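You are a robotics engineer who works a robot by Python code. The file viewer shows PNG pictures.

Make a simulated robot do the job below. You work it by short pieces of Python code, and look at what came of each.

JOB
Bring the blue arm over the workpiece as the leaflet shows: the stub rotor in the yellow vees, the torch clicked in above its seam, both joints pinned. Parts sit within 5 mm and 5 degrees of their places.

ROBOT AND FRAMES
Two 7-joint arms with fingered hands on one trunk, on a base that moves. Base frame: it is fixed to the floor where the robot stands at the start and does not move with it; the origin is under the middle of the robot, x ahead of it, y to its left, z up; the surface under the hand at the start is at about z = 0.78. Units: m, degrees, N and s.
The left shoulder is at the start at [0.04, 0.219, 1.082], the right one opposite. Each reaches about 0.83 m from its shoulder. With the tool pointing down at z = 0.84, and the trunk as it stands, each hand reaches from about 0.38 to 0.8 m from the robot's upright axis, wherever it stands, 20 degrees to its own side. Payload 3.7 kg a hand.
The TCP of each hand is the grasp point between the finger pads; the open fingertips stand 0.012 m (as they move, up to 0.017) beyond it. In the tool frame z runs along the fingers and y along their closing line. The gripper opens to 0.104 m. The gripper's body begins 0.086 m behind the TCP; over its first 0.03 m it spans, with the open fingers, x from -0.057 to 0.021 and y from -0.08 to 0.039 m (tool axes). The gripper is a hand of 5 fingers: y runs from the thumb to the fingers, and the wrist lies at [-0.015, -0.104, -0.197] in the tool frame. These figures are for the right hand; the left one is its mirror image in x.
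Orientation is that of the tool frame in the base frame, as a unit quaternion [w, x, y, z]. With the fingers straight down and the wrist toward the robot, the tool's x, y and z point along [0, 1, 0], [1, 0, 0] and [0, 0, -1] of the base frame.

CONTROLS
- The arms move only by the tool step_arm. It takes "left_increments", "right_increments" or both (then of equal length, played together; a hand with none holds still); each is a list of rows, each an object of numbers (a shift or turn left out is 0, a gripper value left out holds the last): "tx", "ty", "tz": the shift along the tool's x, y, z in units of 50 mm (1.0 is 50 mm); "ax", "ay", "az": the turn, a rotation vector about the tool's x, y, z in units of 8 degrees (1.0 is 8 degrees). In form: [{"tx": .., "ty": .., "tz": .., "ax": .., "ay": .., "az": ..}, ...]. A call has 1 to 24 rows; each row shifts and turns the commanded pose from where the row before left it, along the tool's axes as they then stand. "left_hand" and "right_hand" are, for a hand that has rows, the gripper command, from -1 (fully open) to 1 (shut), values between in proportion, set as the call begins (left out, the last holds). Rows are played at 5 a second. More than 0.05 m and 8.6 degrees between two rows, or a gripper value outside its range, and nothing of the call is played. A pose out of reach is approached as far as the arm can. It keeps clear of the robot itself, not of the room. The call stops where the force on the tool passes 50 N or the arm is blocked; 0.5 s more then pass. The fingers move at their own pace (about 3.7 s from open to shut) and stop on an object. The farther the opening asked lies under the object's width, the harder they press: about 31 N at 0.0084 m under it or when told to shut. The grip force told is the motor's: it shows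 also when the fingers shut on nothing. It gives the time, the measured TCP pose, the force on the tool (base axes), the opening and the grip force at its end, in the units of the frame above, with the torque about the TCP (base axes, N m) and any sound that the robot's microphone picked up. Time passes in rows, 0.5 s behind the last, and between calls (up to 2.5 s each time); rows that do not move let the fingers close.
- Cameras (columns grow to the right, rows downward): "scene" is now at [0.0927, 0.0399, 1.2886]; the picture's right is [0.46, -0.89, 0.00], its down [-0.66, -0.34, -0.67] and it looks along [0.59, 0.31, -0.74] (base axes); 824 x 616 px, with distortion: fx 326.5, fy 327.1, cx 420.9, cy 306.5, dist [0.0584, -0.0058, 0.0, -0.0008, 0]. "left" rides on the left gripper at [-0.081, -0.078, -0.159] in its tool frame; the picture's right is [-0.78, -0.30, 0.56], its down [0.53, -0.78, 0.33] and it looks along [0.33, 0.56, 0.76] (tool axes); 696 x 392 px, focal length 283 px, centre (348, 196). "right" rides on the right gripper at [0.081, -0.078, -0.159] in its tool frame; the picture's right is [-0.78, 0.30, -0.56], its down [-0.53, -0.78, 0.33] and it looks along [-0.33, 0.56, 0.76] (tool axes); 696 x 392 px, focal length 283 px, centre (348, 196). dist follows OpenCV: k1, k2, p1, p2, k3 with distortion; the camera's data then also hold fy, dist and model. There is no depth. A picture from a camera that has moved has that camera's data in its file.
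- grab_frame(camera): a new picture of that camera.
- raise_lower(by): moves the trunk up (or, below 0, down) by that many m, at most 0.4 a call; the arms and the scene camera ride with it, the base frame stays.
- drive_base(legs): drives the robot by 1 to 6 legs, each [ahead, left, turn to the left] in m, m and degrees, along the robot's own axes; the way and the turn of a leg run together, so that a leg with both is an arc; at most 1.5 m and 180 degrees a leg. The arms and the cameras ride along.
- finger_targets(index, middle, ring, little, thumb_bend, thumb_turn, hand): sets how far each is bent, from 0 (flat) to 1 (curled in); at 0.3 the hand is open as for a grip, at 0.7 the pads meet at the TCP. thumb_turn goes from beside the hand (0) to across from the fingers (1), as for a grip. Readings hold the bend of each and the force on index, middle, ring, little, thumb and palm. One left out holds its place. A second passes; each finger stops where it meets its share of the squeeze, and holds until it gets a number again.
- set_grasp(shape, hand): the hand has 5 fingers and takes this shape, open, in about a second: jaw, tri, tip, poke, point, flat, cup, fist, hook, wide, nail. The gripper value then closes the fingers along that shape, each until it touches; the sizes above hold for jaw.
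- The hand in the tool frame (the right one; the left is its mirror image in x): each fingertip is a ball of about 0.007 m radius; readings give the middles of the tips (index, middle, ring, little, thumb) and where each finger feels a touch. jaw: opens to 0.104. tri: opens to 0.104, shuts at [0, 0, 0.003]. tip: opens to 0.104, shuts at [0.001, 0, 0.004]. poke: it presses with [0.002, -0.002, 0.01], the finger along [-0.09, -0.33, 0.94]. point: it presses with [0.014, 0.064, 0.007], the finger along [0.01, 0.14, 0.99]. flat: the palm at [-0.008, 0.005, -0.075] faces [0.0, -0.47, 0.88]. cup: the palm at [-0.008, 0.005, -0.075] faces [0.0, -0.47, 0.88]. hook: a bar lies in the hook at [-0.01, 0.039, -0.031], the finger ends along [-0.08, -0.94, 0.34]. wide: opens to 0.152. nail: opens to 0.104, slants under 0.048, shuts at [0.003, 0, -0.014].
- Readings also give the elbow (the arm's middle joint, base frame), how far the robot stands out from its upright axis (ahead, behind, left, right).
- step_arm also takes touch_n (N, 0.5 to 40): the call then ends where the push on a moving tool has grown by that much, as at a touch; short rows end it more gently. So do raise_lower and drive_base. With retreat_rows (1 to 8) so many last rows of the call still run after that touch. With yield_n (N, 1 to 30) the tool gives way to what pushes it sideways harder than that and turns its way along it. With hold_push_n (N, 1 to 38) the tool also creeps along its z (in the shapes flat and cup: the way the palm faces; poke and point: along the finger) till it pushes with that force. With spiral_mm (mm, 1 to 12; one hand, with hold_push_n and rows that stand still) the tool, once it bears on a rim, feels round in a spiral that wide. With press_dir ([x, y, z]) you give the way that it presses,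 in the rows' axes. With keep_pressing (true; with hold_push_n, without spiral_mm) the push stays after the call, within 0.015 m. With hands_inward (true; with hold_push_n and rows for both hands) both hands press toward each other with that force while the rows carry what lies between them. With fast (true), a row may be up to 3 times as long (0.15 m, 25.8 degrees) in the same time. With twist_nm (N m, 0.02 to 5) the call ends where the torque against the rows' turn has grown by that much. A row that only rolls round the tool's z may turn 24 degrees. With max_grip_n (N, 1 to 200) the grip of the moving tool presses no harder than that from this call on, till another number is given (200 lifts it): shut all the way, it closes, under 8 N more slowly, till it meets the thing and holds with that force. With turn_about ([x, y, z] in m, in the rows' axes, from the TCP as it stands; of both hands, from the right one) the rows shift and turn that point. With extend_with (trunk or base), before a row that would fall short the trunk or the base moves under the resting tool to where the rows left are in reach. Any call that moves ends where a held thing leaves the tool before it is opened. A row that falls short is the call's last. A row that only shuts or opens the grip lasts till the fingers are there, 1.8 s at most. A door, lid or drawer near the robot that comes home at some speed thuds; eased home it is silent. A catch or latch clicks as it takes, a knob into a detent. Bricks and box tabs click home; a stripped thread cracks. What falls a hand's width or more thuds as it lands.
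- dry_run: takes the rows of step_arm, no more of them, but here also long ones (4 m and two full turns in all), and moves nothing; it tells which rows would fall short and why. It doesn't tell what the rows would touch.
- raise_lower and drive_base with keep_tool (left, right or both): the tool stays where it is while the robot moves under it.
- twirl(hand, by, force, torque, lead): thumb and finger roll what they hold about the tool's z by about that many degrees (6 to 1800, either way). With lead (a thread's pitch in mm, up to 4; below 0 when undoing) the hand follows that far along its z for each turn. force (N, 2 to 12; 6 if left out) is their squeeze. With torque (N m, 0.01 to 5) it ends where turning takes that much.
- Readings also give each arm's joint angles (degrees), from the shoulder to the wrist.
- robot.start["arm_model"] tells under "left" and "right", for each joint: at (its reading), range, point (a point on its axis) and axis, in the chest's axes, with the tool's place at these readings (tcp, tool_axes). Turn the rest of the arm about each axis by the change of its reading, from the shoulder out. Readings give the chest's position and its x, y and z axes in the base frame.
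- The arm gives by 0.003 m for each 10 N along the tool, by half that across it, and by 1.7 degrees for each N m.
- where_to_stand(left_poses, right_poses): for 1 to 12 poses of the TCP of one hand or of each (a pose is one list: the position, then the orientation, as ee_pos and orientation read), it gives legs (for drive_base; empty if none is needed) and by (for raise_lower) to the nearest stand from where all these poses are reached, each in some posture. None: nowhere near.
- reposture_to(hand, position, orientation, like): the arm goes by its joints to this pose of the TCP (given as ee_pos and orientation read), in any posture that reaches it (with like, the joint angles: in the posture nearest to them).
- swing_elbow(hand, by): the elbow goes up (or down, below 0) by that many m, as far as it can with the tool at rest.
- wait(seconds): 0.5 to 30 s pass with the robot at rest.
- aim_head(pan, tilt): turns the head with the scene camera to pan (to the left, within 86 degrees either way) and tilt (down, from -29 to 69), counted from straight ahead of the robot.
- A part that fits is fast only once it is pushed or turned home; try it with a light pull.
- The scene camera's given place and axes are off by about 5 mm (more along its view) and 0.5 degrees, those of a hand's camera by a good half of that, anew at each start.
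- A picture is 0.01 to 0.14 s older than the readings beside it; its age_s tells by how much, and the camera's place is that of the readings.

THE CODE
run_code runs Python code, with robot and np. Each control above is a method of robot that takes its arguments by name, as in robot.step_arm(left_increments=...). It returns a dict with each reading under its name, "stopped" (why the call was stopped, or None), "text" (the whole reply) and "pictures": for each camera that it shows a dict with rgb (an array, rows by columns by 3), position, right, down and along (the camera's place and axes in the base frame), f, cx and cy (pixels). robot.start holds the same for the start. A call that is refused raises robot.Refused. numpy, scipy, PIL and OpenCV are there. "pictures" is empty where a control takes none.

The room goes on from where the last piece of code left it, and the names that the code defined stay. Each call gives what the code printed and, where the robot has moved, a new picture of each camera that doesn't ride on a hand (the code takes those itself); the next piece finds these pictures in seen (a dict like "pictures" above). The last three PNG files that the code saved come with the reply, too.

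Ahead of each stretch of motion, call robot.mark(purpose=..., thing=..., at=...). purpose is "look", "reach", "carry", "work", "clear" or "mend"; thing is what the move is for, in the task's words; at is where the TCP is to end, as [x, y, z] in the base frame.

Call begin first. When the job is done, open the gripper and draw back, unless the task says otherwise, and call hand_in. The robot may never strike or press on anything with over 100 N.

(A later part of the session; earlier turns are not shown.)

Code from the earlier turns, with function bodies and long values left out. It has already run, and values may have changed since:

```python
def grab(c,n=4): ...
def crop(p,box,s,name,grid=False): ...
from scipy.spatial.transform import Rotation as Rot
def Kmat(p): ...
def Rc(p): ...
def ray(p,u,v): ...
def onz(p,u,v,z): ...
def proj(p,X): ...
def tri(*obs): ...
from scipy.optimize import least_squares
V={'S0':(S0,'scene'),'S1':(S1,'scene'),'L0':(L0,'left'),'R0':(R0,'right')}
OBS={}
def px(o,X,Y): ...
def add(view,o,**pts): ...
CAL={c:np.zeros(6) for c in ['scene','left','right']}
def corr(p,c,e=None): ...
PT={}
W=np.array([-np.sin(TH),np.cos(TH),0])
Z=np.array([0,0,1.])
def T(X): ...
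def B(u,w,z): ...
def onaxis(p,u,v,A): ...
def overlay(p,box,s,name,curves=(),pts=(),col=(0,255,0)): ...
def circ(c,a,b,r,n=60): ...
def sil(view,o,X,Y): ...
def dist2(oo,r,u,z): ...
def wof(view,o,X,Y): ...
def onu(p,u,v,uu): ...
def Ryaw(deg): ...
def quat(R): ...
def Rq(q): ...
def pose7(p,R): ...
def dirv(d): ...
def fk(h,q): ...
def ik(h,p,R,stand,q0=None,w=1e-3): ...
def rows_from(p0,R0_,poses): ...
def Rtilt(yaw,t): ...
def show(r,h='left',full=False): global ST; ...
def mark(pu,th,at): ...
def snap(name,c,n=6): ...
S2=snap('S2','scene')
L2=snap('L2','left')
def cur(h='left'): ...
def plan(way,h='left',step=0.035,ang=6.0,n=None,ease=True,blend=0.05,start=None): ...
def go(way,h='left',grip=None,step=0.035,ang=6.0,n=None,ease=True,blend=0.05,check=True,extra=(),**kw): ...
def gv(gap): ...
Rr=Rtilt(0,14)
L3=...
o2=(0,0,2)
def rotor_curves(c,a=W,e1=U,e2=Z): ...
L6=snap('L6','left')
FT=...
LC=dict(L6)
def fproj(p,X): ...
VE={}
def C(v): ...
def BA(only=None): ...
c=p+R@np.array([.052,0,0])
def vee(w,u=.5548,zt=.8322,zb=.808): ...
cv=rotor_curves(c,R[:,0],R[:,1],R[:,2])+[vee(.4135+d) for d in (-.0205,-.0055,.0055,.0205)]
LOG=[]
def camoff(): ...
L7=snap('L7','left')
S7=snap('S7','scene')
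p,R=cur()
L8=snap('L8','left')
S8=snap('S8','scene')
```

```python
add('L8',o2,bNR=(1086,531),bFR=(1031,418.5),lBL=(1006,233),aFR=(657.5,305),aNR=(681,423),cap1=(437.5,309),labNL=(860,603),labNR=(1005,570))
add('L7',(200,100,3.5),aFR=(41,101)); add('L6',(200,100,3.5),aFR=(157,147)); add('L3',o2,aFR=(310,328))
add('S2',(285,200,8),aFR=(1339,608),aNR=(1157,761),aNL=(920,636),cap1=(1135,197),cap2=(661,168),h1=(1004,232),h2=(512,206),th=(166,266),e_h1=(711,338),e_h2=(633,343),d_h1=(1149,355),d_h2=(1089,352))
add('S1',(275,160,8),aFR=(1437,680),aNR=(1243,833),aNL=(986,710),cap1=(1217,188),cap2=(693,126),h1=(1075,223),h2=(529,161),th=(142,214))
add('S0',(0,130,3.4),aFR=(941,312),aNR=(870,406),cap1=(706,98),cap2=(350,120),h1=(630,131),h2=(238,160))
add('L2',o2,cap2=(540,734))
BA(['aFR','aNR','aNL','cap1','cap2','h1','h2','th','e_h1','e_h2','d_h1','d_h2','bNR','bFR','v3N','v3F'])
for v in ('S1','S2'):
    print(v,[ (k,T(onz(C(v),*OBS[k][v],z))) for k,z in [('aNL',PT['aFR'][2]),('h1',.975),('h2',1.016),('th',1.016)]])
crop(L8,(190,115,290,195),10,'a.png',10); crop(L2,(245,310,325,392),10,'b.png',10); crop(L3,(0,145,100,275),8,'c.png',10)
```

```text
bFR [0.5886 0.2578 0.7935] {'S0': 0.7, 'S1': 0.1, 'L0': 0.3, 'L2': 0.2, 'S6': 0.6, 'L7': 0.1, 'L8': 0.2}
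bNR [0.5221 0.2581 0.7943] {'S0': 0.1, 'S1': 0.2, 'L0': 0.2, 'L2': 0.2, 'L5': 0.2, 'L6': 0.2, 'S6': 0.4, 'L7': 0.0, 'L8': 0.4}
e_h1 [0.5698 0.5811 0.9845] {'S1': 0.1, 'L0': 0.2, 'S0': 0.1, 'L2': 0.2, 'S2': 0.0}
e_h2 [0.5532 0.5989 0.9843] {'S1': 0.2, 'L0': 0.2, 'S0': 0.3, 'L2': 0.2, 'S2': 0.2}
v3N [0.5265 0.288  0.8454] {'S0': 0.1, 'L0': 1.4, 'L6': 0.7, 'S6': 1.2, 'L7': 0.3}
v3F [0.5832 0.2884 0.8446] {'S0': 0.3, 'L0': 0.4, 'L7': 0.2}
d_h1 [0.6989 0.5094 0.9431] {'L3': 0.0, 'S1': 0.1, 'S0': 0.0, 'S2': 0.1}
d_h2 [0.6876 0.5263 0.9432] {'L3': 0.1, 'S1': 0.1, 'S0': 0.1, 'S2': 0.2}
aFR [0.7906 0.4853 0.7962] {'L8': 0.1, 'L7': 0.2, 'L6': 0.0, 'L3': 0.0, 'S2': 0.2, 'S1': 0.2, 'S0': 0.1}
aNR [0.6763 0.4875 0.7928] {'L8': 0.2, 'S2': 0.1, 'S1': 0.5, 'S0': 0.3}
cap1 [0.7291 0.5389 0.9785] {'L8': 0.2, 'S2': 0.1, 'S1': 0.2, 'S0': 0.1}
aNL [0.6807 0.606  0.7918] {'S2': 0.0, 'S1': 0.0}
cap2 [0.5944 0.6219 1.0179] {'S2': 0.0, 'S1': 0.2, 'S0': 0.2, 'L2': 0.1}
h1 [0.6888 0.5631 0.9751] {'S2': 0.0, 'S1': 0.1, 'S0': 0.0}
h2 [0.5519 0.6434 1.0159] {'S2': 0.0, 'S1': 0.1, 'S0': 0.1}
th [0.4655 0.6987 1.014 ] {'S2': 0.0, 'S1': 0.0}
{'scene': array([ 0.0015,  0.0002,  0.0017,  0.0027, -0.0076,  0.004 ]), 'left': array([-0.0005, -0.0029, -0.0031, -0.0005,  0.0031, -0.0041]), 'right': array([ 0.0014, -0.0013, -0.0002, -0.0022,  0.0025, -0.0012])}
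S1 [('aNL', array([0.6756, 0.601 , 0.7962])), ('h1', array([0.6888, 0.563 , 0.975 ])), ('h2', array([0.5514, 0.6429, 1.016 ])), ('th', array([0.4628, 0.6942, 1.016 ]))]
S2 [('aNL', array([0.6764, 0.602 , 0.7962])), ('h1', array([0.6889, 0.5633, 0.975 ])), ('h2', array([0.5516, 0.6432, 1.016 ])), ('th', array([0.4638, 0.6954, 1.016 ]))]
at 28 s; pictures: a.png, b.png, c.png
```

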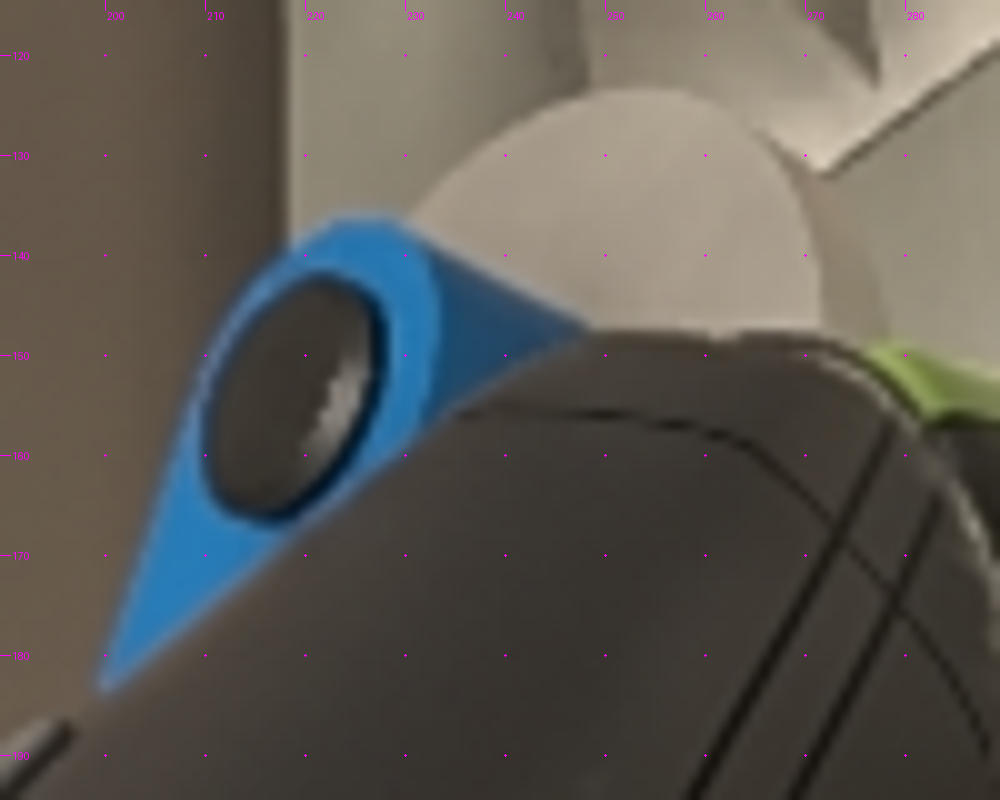

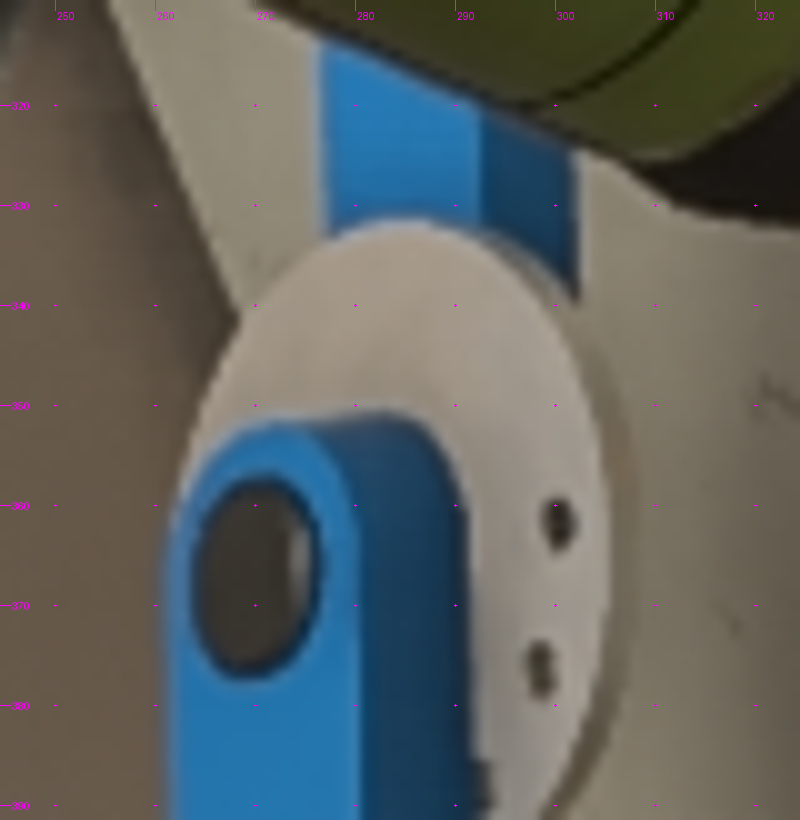

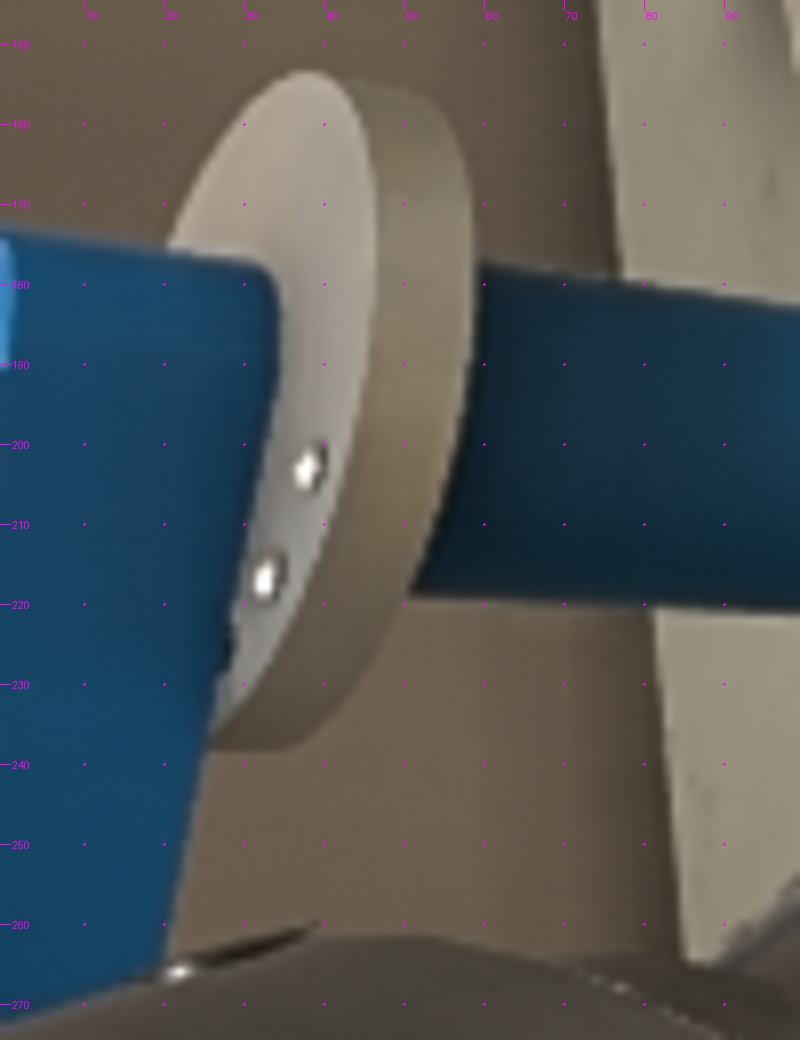

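```python
A1t=np.array([0.7315,0.5415]); E0=np.array([0.5942,0.6215])
G0=E0+0.013*dirv(150)
def rot2(p,c,d):
    a=np.radians(d); return c+np.array([[np.cos(a),-np.sin(a)],[np.sin(a),np.cos(a)]])@(np.array(p)-c)
seq=[(B(.56,.45,1.075),Ryaw(30)),(B(*G0,1.06),Ryaw(60)),(B(*G0,1.005),Ryaw(60))]+[(B(*rot2(G0,A1t,d),1.005),Ryaw(60+d)) for d in (17,34,52)]+[(B(*rot2(G0,A1t,52),1.07),Ryaw(110)),(B(.55,.2,1.07),Ryaw(40)),(B(.55,-.031,1.03),Ryaw(-10)),(B(.55,-.031,.955),Ryaw(-10))]
print(robot.dry_run(left_increments=rows_from(*cur(),seq))['text'].split('\n')[0])
mark('reach','blue arm, first joint',B(*G0,1.005))
go([(B(.56,.45,1.08),Ryaw(28)),(B(*G0,1.06),Ryaw(60))],step=0.03,blend=.08)
print(camoff())
L9=snap('L9','left'); crop(L9,(0,0,696,392),2,'a.png',40); crop(L9,(340,90,640,330),5,'b.png',20)
```

```text
every row is in reach
t 31.1 stop None | T [0.5833 0.6276 1.0613] yaw 59.8 z [ 0.  0. -1.] | F [-0.  -0.7  1.2] M [0.   0.01 0.02] gap 0.0721 grip 0.1 ff [0.0, 0.0, 0.1, 0.0, 0.0, 0.1] q [-12.6, 120.2, -28.4, 63.4, 105.4, -46.8, 57.6]
   left joints allow a turn about the tool's z of [60.0, -50.0]
[-0.081  -0.0782 -0.1589]
at 31 s; pictures: scene, a.png, b.png
```

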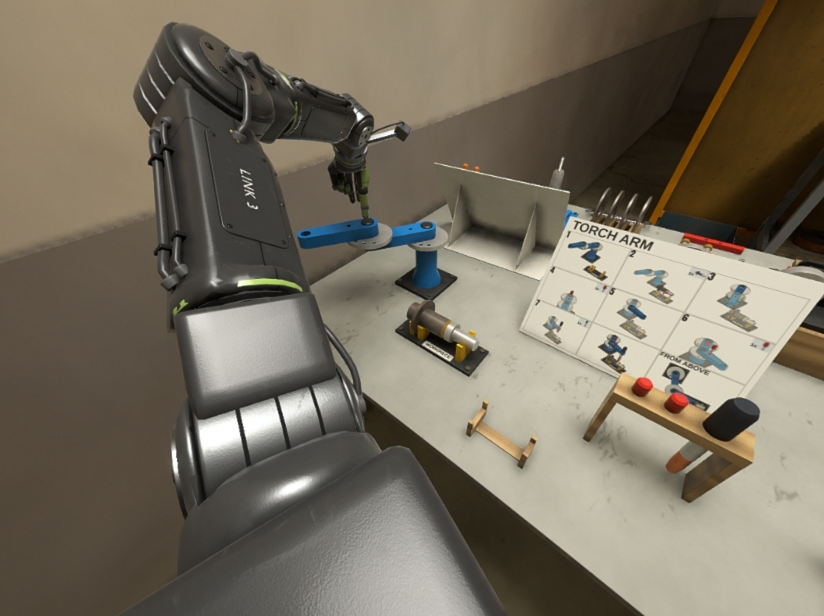

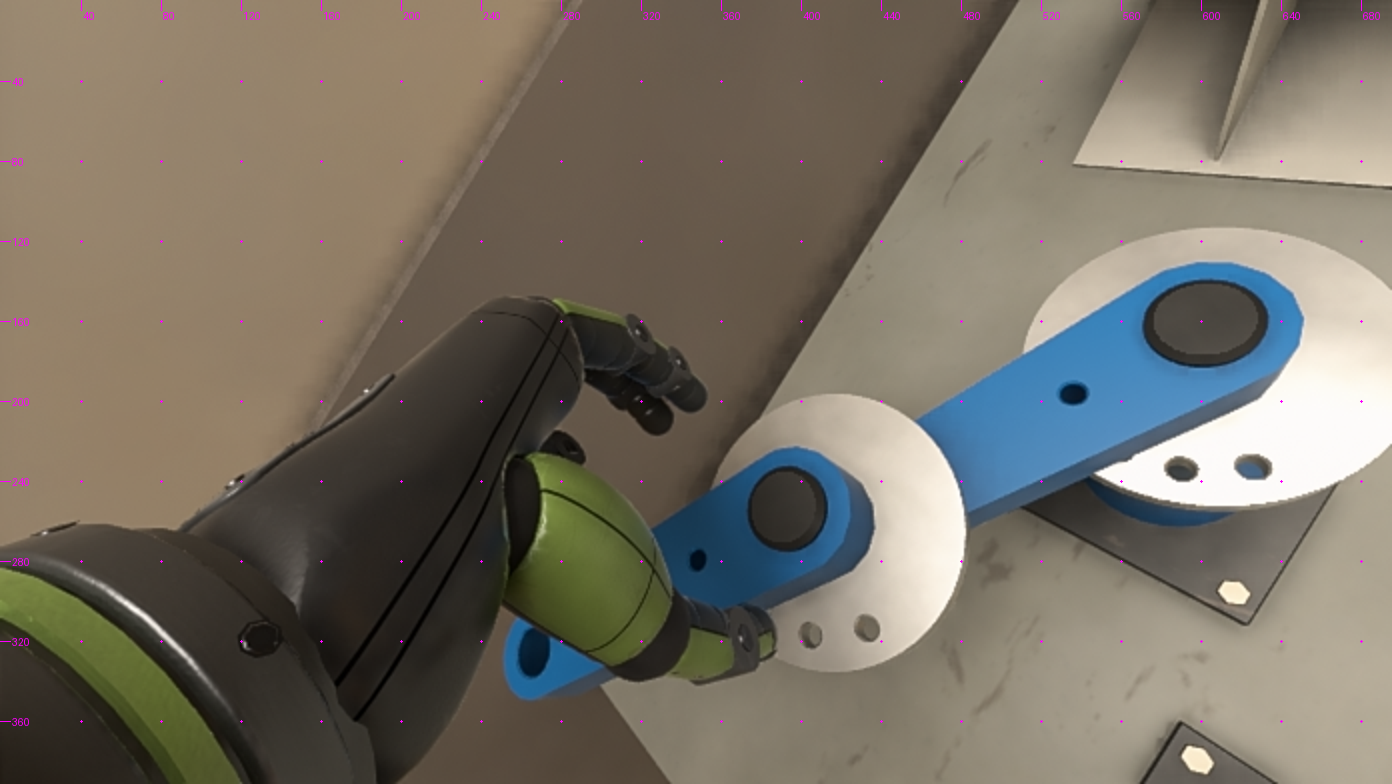

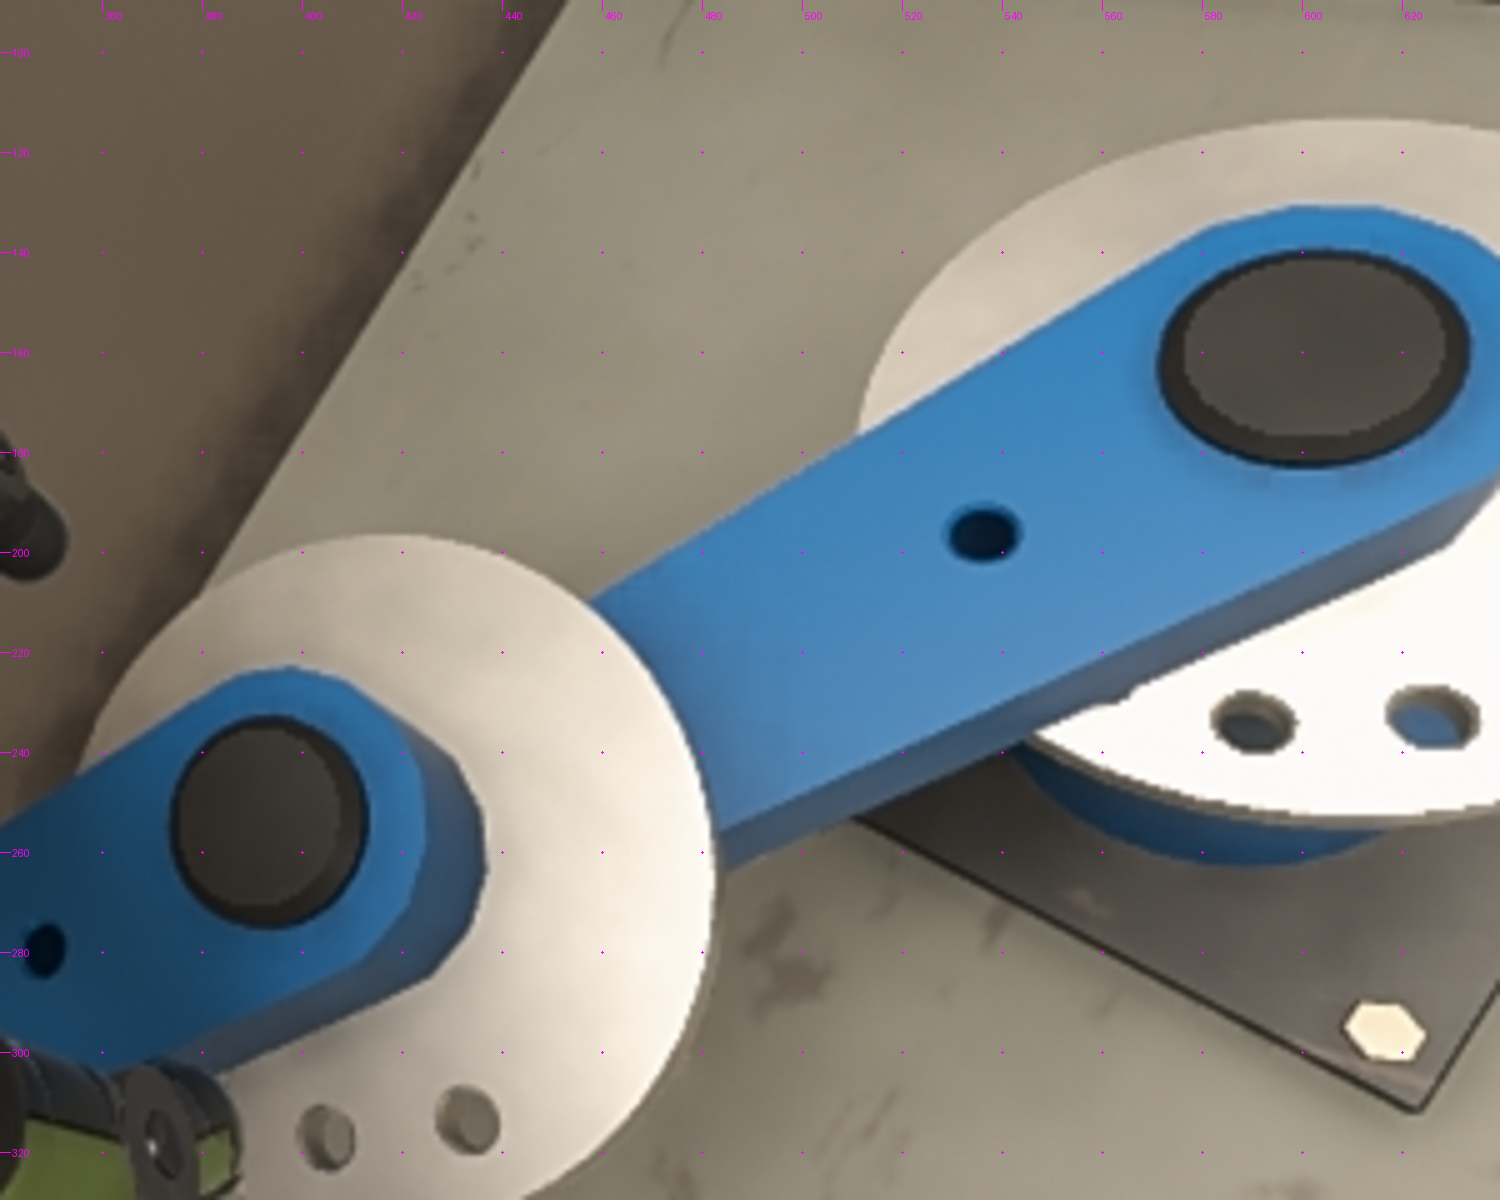

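```python
o9=(340,90,5)
add('L9',o9,cap1=(1311,351),cap2=(262,817),h1=(984,532),h2=(45,950),d_h1=(1432,717),d_h2=(1253,721),e_h1=(468,1120),e_h2=(327,1137),aNR=(1384,1031))
add('L9',o2,th=(534,654),bFL=(1197,759))
add('S0',(215,250,11),bFL=(352,276))
KEY=['aFR','aNR','cap1','cap2','h1','h2','th','e_h1','e_h2','d_h1','d_h2','bNR','bFR','bFL']
BA(KEY)
def fitc(view,o,pts,z):
    P_=np.array([T(onz(C(view),*px(o,*q),z))[:2] for q in pts])
    s=least_squares(lambda x:np.linalg.norm(P_-x[:2],axis=1)-x[2],np.r_[P_.mean(0),.02]); return s.x,np.round(s.fun*1000,1)
zd1=PT['d_h1'][2]; zd2=PT['e_h1'][2]
print('disc1',fitc('L9',o9,[(859,428),(900,318),(1000,229),(1100,174),(1250,128),(1370,119),(1495,131),(1036,733),(1150,785),(1300,812),(1400,814),(1495,803)],zd1))
print('disc2',fitc('L9',o9,[(200,592),(300,544),(400,534),(500,553),(595,605),(680,722),(715,860),(695,1000),(640,1100),(530,1195)],zd2))
for a,b in [('cap1','h1'),('cap1','cap2'),('cap1','d_h1'),('cap1','d_h2'),('cap2','h2'),('cap2','th'),('cap2','e_h1'),('cap2','e_h2')]:
    d=T(PT[b]-PT[a]); print(a,b,round(np.hypot(*d[:2]),4),round(np.degrees(np.arctan2(d[1],d[0]))%360,1))
print('hole dia',np.linalg.norm(onz(C('L9'),*px(o9,947,535),.975)-onz(C('L9'),*px(o9,1022,532),.975)),np.linalg.norm(onz(C('L9'),*px(o9,1210,718),zd1)-onz(C('L9'),*px(o9,1297,725),zd1)))
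```

```text
bFR [0.5883 0.2577 0.7941] {'S0': 0.7, 'S1': 0.1, 'L0': 0.3, 'L2': 0.2, 'S6': 0.6, 'L7': 0.1, 'L8': 0.2}
bNR [0.5218 0.258  0.7948] {'S0': 0.1, 'S1': 0.2, 'L0': 0.2, 'L2': 0.2, 'L5': 0.2, 'L6': 0.2, 'S6': 0.4, 'L7': 0.0, 'L8': 0.4}
e_h1 [0.5704 0.5826 0.9837] {'S1': 0.2, 'L0': 0.1, 'S0': 0.1, 'L2': 0.4, 'S2': 0.0, 'L9': 0.1}
e_h2 [0.5534 0.5999 0.9839] {'S1': 0.2, 'L0': 0.2, 'S0': 0.4, 'L2': 0.2, 'S2': 0.2, 'L9': 0.1}
d_h1 [0.6987 0.51   0.9432] {'L3': 0.1, 'S1': 0.1, 'S0': 0.2, 'S2': 0.1, 'L9': 0.1}
d_h2 [0.688  0.5272 0.9431] {'L3': 0.2, 'S1': 0.0, 'S0': 0.2, 'S2': 0.1, 'L9': 0.1}
aFR [0.7906 0.4855 0.7965] {'L8': 0.1, 'L7': 0.2, 'L6': 0.0, 'L3': 0.0, 'S2': 0.1, 'S1': 0.2, 'S0': 0.1}
aNR [0.6742 0.4857 0.7956] {'L8': 0.6, 'S2': 0.1, 'S1': 0.7, 'S0': 0.0, 'L9': 0.1}
cap1 [0.7326 0.5426 0.9765] {'L8': 0.4, 'S2': 0.1, 'S1': 0.2, 'S0': 0.3, 'L9': 0.1}
cap2 [0.5944 0.6231 1.0176] {'S2': 0.1, 'S1': 0.1, 'S0': 0.4, 'L2': 0.1, 'L9': 0.3}
h1 [0.6919 0.5665 0.9734] {'S2': 0.1, 'S1': 0.0, 'S0': 0.1, 'L9': 0.0}
h2 [0.5535 0.6465 1.0145] {'S2': 0.1, 'S1': 0.1, 'S0': 0.1, 'L9': 0.1}
th [0.4639 0.6973 1.0148] {'S2': 0.1, 'S1': 0.1, 'L9': 0.0}
bFL [0.5884 0.4643 0.7934] {'L9': 0.1, 'S0': 0.1}
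{'scene': array([ 0.0012,  0.0006,  0.0013,  0.0035, -0.0073,  0.0026]), 'left': array([-0.0004, -0.0028, -0.0037, -0.0004,  0.0029, -0.0042]), 'right': array([ 0.0014, -0.0012, -0.0006, -0.0019,  0.0027, -0.0013])}
disc1 (array([0.7316, 0.5427, 0.0598]), array([ 0.2,  0.9, -0.7, -0.8,  0.1,  0.2,  0.4, -0.1,  0.2, -0.2, -0.1,  0. ]))
disc2 (array([0.5941, 0.6237, 0.0606]), array([ 0.4, -0.1, -0.6, -0.2,  0.5,  0. ,  0.1,  0. , -0.2, -0. ]))
cap1 h1 0.0471 149.5
cap1 cap2 0.1599 149.8
cap1 d_h1 0.047 224.0
cap1 d_h2 0.0471 199.1
cap2 h2 0.0471 150.3
cap2 th 0.1501 150.4
cap2 e_h1 0.0472 239.4
cap2 e_h2 0.0472 209.6
hole dia 0.009729831373096515 0.010268769335725807
at 31 s; pictures: none, as the robot has not moved
```

```python
A1t=np.array([0.7322,0.5427]); E0=np.array([0.5942,0.6233]); G0=E0+0.013*dirv(150.3)
go([(B(*G0,1.004),Ryaw(60.3))],step=0.015,grip=gv(0.06))
r=show(robot.step_arm(left_increments=[{}],left_hand=1,max_grip_n=20),full=True)
print(camoff())
L10=snap('L10','left'); crop(L10,(300,60,696,360),3.8,'a.png',20)
```

```text
t 33.1 stop None | T [0.5833 0.6315 1.0045] yaw 60.6 z [-0.001   0.0026 -1.    ] | F [-0.3  0.2 -0.1] M [0.03 0.02 0.03] gap 0.0597 grip 0.1 ff [0.1, 0.1, 0.1, 0.0, 0.0, 0.1] q [-19.2, 117.0, -27.8, 64.4, 102.0, -40.8, 64.2]
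   left joints allow a turn about the tool's z of [70.0, -50.0]
t 34.6 stop None | T [0.5828 0.6311 1.0045] yaw 60.6 z [-0.0018  0.0008 -1.    ] | F [-1.6 -0.7  0.1] M [-0.05  0.03  0.03] gap 0.0429 grip 20.1 ff [10.4, 9.0, 0.0, 0.0, 19.8, 0.0] q [-19.1, 117.1, -27.9, 64.6, 102.0, -40.9, 64.3]
   left_mean force [-0.04, -0.06, 0.08]
   left_touch [[-0.0089, 0.0227, 0.0037], [0.0078, 0.0223, 0.0022], None, None, [-0.0002, -0.0279, 0.0035]]
   right_mean force [-0.04, 0.07, 0.0]
   left joints allow a turn about the tool's z of [70.0, -50.0]
[[-0.0092, 0.0273, 0.0035], [0.0083, 0.0271, 0.0029], [0.0247, -0.0078, -0.0603], [0.0365, -0.0082, -0.066], [-0.0004, -0.0323, 0.0032]] [0.54, 0.55, 0.98, 0.99, 0.55, 1.0] [0.0006, 0.0018, 1.1915] [-0.0022, 0.0019, 0.1]
[-0.0811 -0.0801 -0.1586]
at 35 s; pictures: scene, a.png
```

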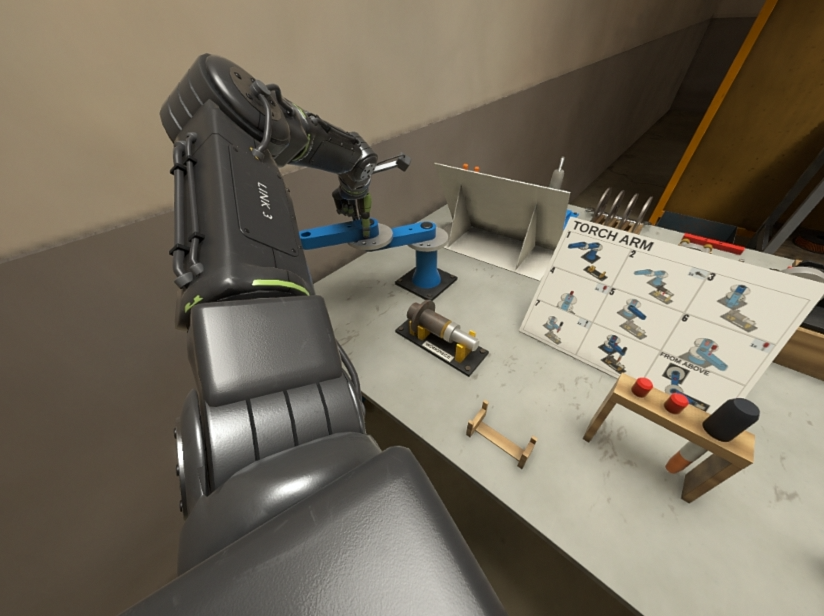

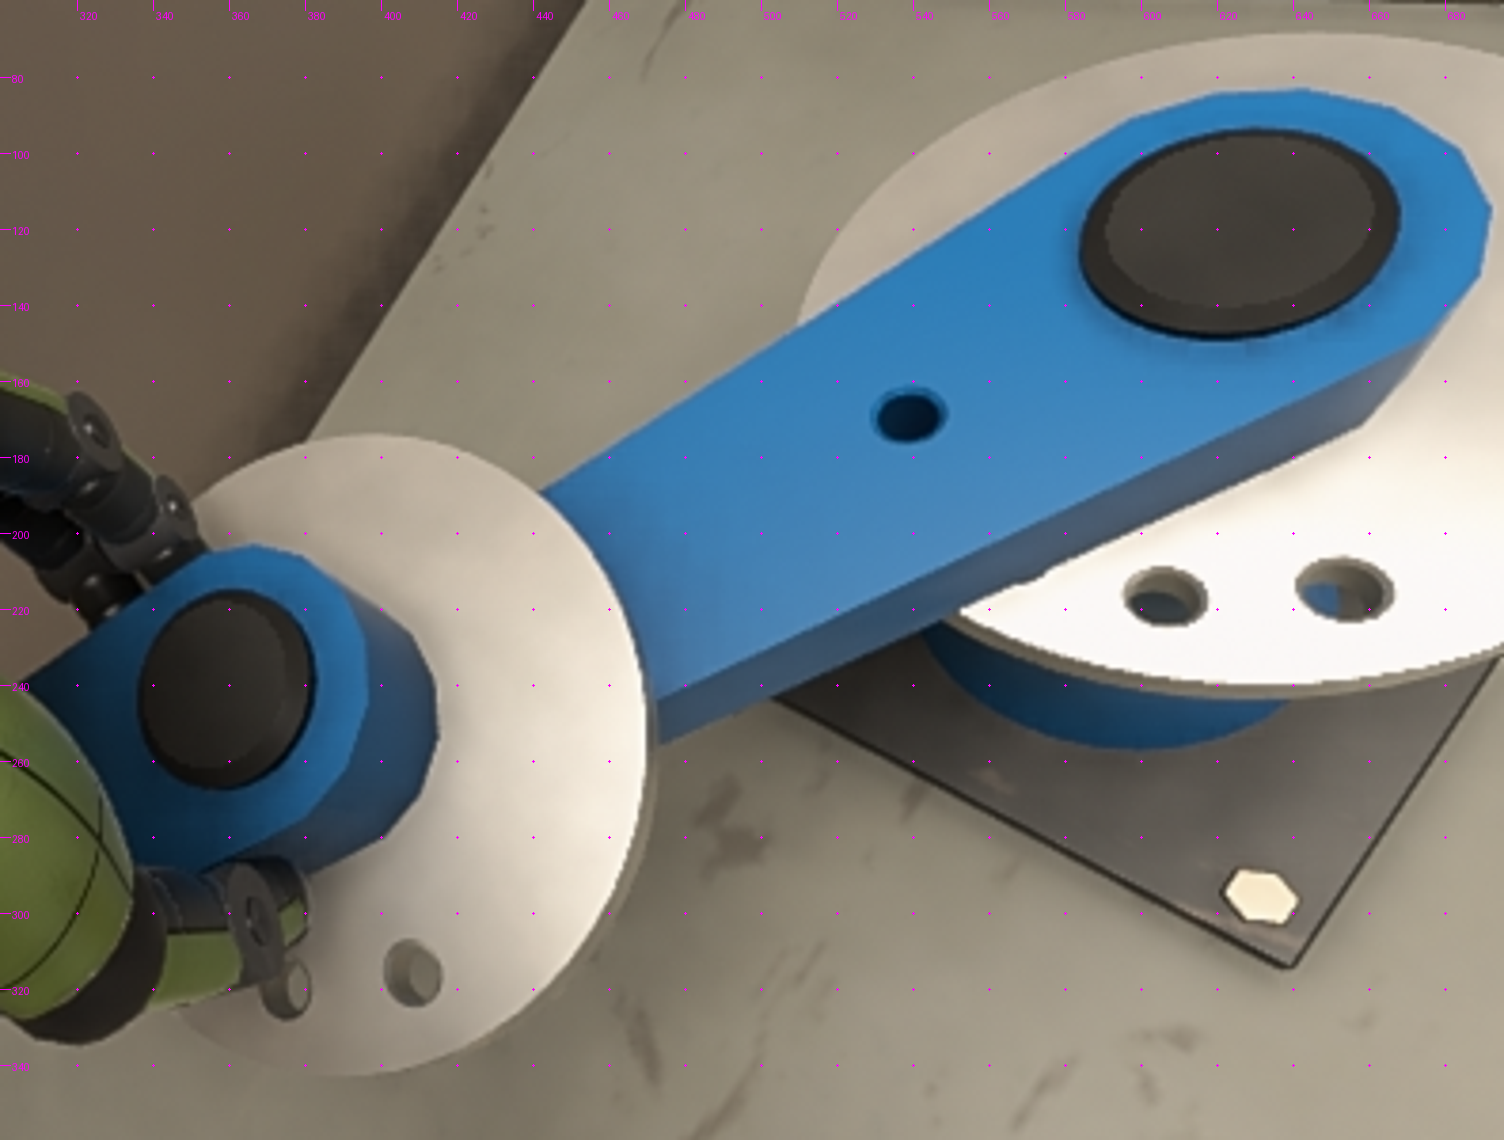

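```python
o10=(300,60,3.8)
add('L10',o10,cap1=(1236,222),cap2=(217,683),h1=(909,414),d_h1=(1344,589),d_h2=(1166,596),e_h1=(413,972),aNR=(1260,896))
def arc_rows(center,deg,n,start=None):
    p,R=cur() if start is None else start; c=B(*center,p[2])
    wv=np.array([min(1,(i+1)/3,(n-i)/4) for i in range(n)]) if n>3 else np.ones(n); a=np.cumsum(wv)/wv.sum()*deg
    ps=[]
    for x in a:
        Q=Rot.from_euler('z',x,degrees=True).as_matrix(); ps.append((c+Q@(p-c),Q@R))
    return rows_from(p,R,ps),ps[-1][0]
rows,pe=arc_rows(A1t,49.7,16)
t=robot.dry_run(left_increments=rows)['text']; print(t.split('\n')[0])
if 'every row' in t:
    mark('work','blue arm, first joint',pe)
    r=show(robot.step_arm(left_increments=rows),full=True)
    print(camoff())
    L11=snap('L11','left'); crop(L11,(300,60,696,392),3.8,'a.png',20)
```

```text
every row is in reach
t 38.3 stop None | T [0.5679 0.4855 1.0036] yaw 110.1 z [-0.     0.004 -1.   ] | F [-0.7 -0.2  2. ] M [-0.03  0.01 -0.07] gap 0.0408 grip 19.8 ff [11.1, 9.8, 0.0, 0.1, 19.9, 0.1] q [-39.6, 134.2, -10.9, 73.6, 112.5, -73.1, 123.3]
   left_touch [[-0.0089, 0.0231, 0.0031], [0.0086, 0.0222, 0.0042], None, None, [-0.0011, -0.0279, 0.0026]]
   left joints allow a turn about the tool's z of [190.0, -40.0]
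[[-0.0092, 0.0273, 0.0035], [0.0089, 0.0271, 0.0043], [0.025, -0.0041, -0.0653], [0.0372, -0.0052, -0.0715], [-0.0014, -0.0315, 0.0023]] [0.54, 0.55, 1.0, 1.0, 0.55, 1.0] [0.0019, 0.0012, 1.1904] [-0.0022, 0.0019, 0.1]
[-0.0803 -0.079  -0.1602]
at 38 s; pictures: scene, a.png
```

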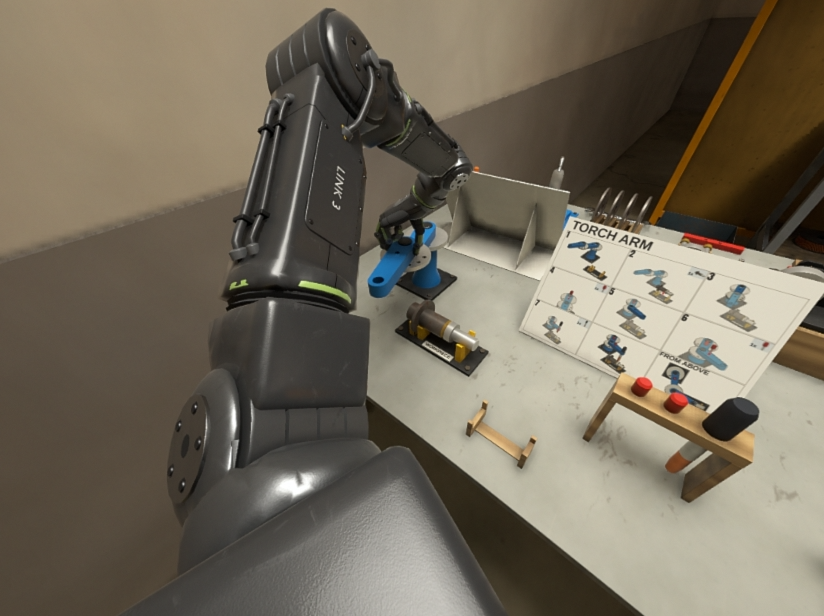

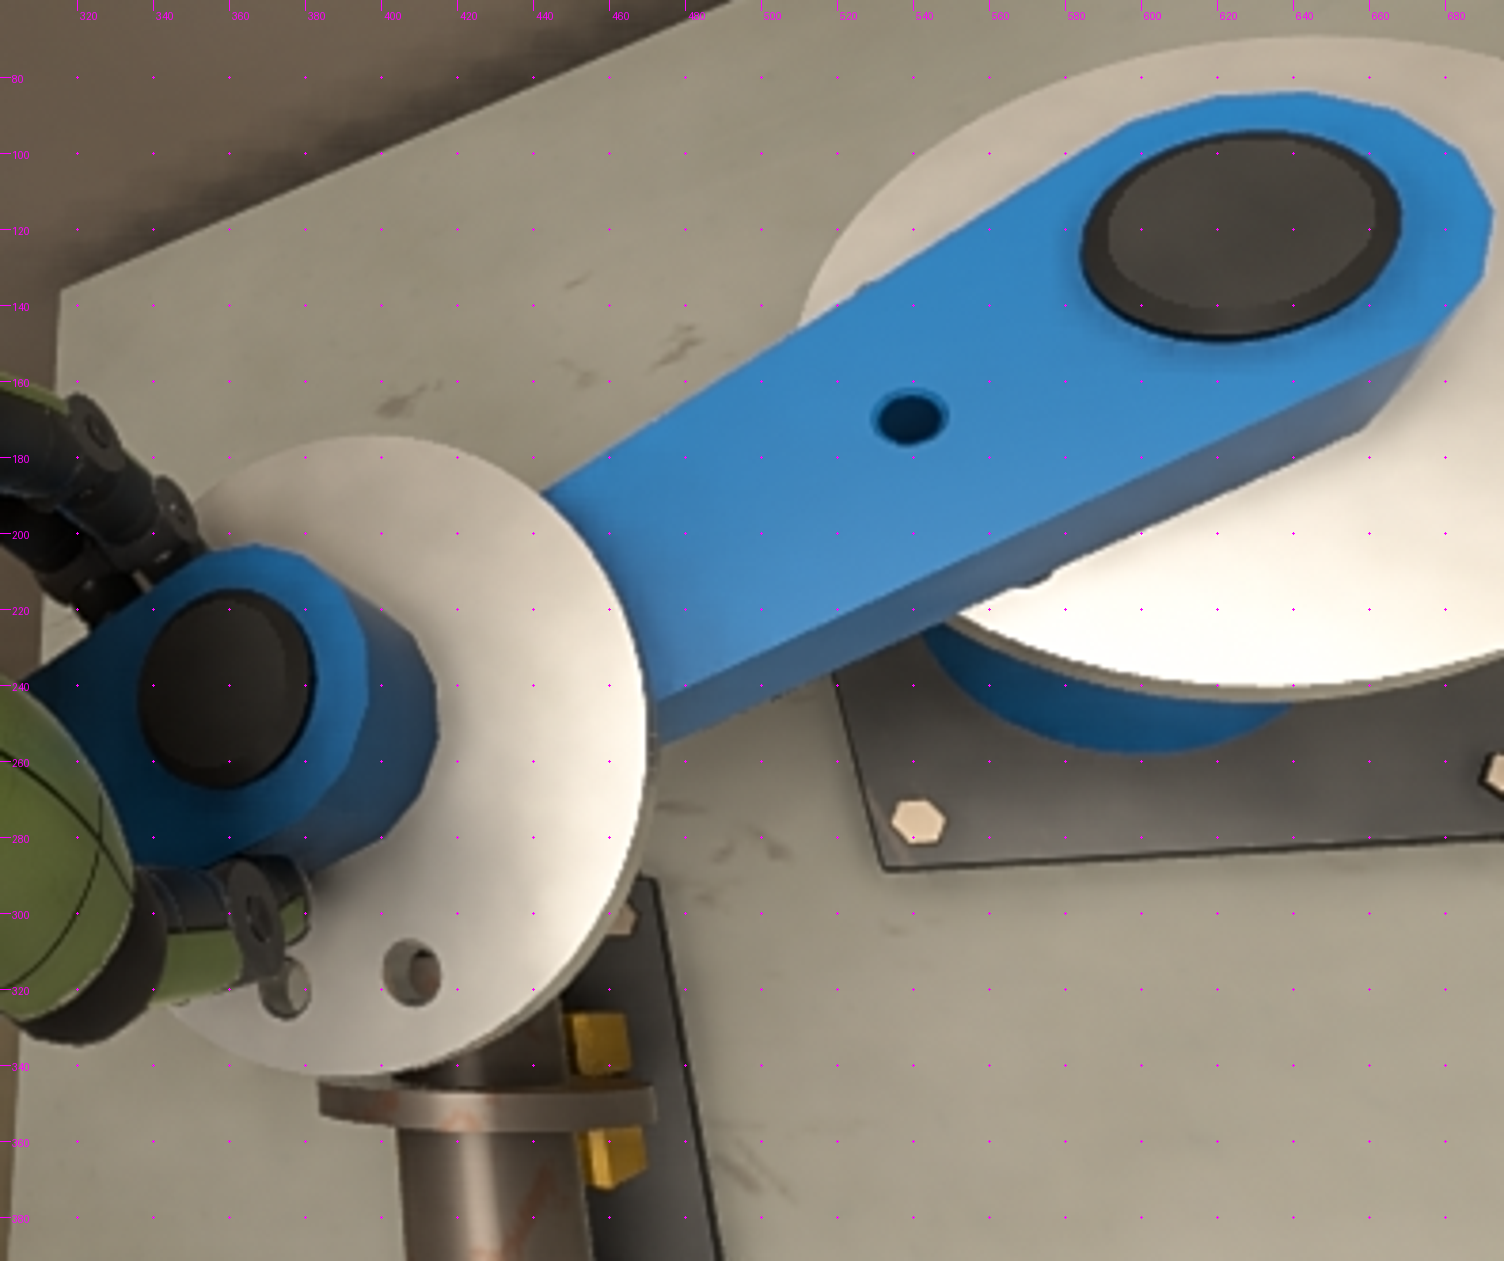

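```python
add('L11',o10,cap1=(1239,224),aNR=(918,821))
BA(KEY)
def ang(d): return round(float(np.degrees(np.arctan2(d[1],d[0]))%360),2)
for v,h,c2,c1,b in [('L10',(909,414),(217,683),(1236,222),(1260,896)),('L11',(911,416),(217,683),(1239,224),(918,821))]:
    f=lambda q,k:T(onz(C(v),*px(o10,*q),PT[k][2]))
    H,C2,C1,Bo=f(h,'h1'),f(c2,'cap2'),f(c1,'cap1'),f(b,'aNR')
    print(v,H,C2,C1,'link',ang(C2-C1),'hole',ang(H-C1),'bolt',ang(Bo-C1))
print('target',ang(T(PT['d_h2']-PT['cap1'])),ang(T(PT['d_h1']-PT['cap1']))-25)
print('disc1',fitc('L10',o10,[(798,322),(850,222),(950,138),(1100,70),(1300,33),(1495,53),(962,612),(1050,652),(1150,676),(1270,684),(1400,671),(1495,645)],PT['d_h1'][2]))
```

```text
bFR [0.588  0.2572 0.7945] {'S0': 0.7, 'S1': 0.1, 'L0': 0.3, 'L2': 0.2, 'S6': 0.6, 'L7': 0.0, 'L8': 0.2}
bNR [0.5216 0.2575 0.7952] {'S0': 0.1, 'S1': 0.2, 'L0': 0.2, 'L2': 0.2, 'L5': 0.2, 'L6': 0.2, 'S6': 0.4, 'L7': 0.1, 'L8': 0.4}
e_h1 [0.57   0.5812 0.9842] {'S1': 0.2, 'L0': 0.2, 'S0': 0.3, 'L2': 0.3, 'S2': 0.1, 'L9': 0.3, 'L10': 0.6}
e_h2 [0.5529 0.5987 0.9845] {'S1': 0.2, 'L0': 0.2, 'S0': 0.4, 'L2': 0.1, 'S2': 0.2, 'L9': 0.1}
d_h1 [0.6982 0.5092 0.9436] {'L3': 0.2, 'S1': 0.2, 'S0': 0.2, 'S2': 0.2, 'L9': 0.2, 'L10': 0.2}
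d_h2 [0.6875 0.5263 0.9435] {'L3': 0.2, 'S1': 0.1, 'S0': 0.2, 'S2': 0.1, 'L9': 0.1, 'L10': 0.0}
aFR [0.7902 0.4848 0.7969] {'L8': 0.1, 'L7': 0.2, 'L6': 0.0, 'L3': 0.0, 'S2': 0.1, 'S1': 0.2, 'S0': 0.1}
aNR [0.6734 0.4846 0.7965] {'L8': 0.8, 'S2': 0.1, 'S1': 0.7, 'S0': 0.0, 'L9': 0.1, 'L10': 0.2, 'L11': 0.5}
cap1 [0.7324 0.5419 0.977 ] {'L8': 0.6, 'S2': 0.1, 'S1': 0.1, 'S0': 0.2, 'L9': 0.5, 'L10': 0.4, 'L11': 0.2}
cap2 [0.5937 0.6219 1.0183] {'S2': 0.1, 'S1': 0.1, 'S0': 0.5, 'L2': 0.1, 'L9': 0.3, 'L10': 0.3}
h1 [0.6913 0.5656 0.9738] {'S2': 0.1, 'S1': 0.1, 'S0': 0.1, 'L9': 0.1, 'L10': 0.1}
h2 [0.553  0.6453 1.015 ] {'S2': 0.1, 'S1': 0.1, 'S0': 0.1, 'L9': 0.0}
th [0.4635 0.6959 1.0153] {'S2': 0.1, 'S1': 0.1, 'L9': 0.0}
bFL [0.5879 0.4632 0.7943] {'L9': 0.1, 'S0': 0.2}
{'scene': array([ 0.0014,  0.0005,  0.0011,  0.0033, -0.0071,  0.0027]), 'left': array([-0.0004, -0.0028, -0.0041, -0.0002,  0.0036, -0.0042]), 'right': array([ 0.0017, -0.0011, -0.0007, -0.0021,  0.0028, -0.0013])}
L10 [0.6913 0.5655 0.9738] [0.5935 0.6219 1.0183] [0.7326 0.5419 0.977 ] link 150.08 hole 150.23 bolt 224.02
L11 [0.6875 0.5258 0.9738] [0.5809 0.4879 1.0183] [0.7324 0.542  0.977 ] link 199.64 hole 199.85 bolt 224.29
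target 199.15 198.75
disc1 (array([0.731 , 0.5418, 0.0595]), array([ 0.4,  0.3, -0.6, -0.8,  0.4,  0.5, -0.2,  0.2,  0.2,  0. , -0.1, -0.4]))
at 38 s; pictures: none, as the robot has not moved
```

```python
add('L11',o10,H1=(911,416),CAP2=(217,683),E_h1=(412,972))
p,R=cur()
mark('clear','blue arm',p+0.07*Z)
show(robot.step_arm(left_increments=[{}],left_hand=gv(0.064)))
mark('reach','first red pin',B(.549,-.032,.9565))
go([(p+0.075*Z,R),(B(.555,.2,1.075),Ryaw(50)),(B(.549,-.032,1.05),Ryaw(0)),(B(.549,-.032,1.005),Ryaw(-5))],step=0.04,ang=7,blend=.04)
print(camoff())
L12=snap('L12','left'); S12=snap('S12','scene'); crop(L12,(280,120,600,360),4.5,'a.png',20); crop(S12,(340,200,480,320),8,'b.png',20)
```

```text
t 39.6 stop None | T [0.5682 0.4854 1.0033] yaw 110.1 z [-0.     0.004 -1.   ] | F [-0.6 -1.3  0.1] M [ 0.02 -0.02  0.  ] gap 0.0649 grip 0.0 ff [0.0, 0.0, 0.0, 0.0, 0.0, 0.0] q [-39.6, 134.2, -10.9, 73.7, 112.4, -73.1, 123.4]
   left_mean force [-0.29, 0.22, 0.47]
   right_mean force [-0.05, -0.2, -0.23]
   left joints allow a turn about the tool's z of [190.0, -40.0]
t 44.9 stop None | T [ 0.5499 -0.0317  1.0063] yaw -4.5 z [ 0.0017  0.0011 -1.    ] | F [ 0.4 -0.4 -0.4] M [0.02 0.02 0.  ] gap 0.0649 grip 0.1 ff [0.0, 0.0, 0.0, 0.1, 0.1, 0.1] q [-62.4, 146.0, 56.7, 108.7, 66.9, -66.4, 96.2]
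   left joints allow a turn about the tool's z of [110.0, 0.0]
[-0.08   -0.078  -0.1594]
at 45 s; pictures: scene, a.png, b.png
```

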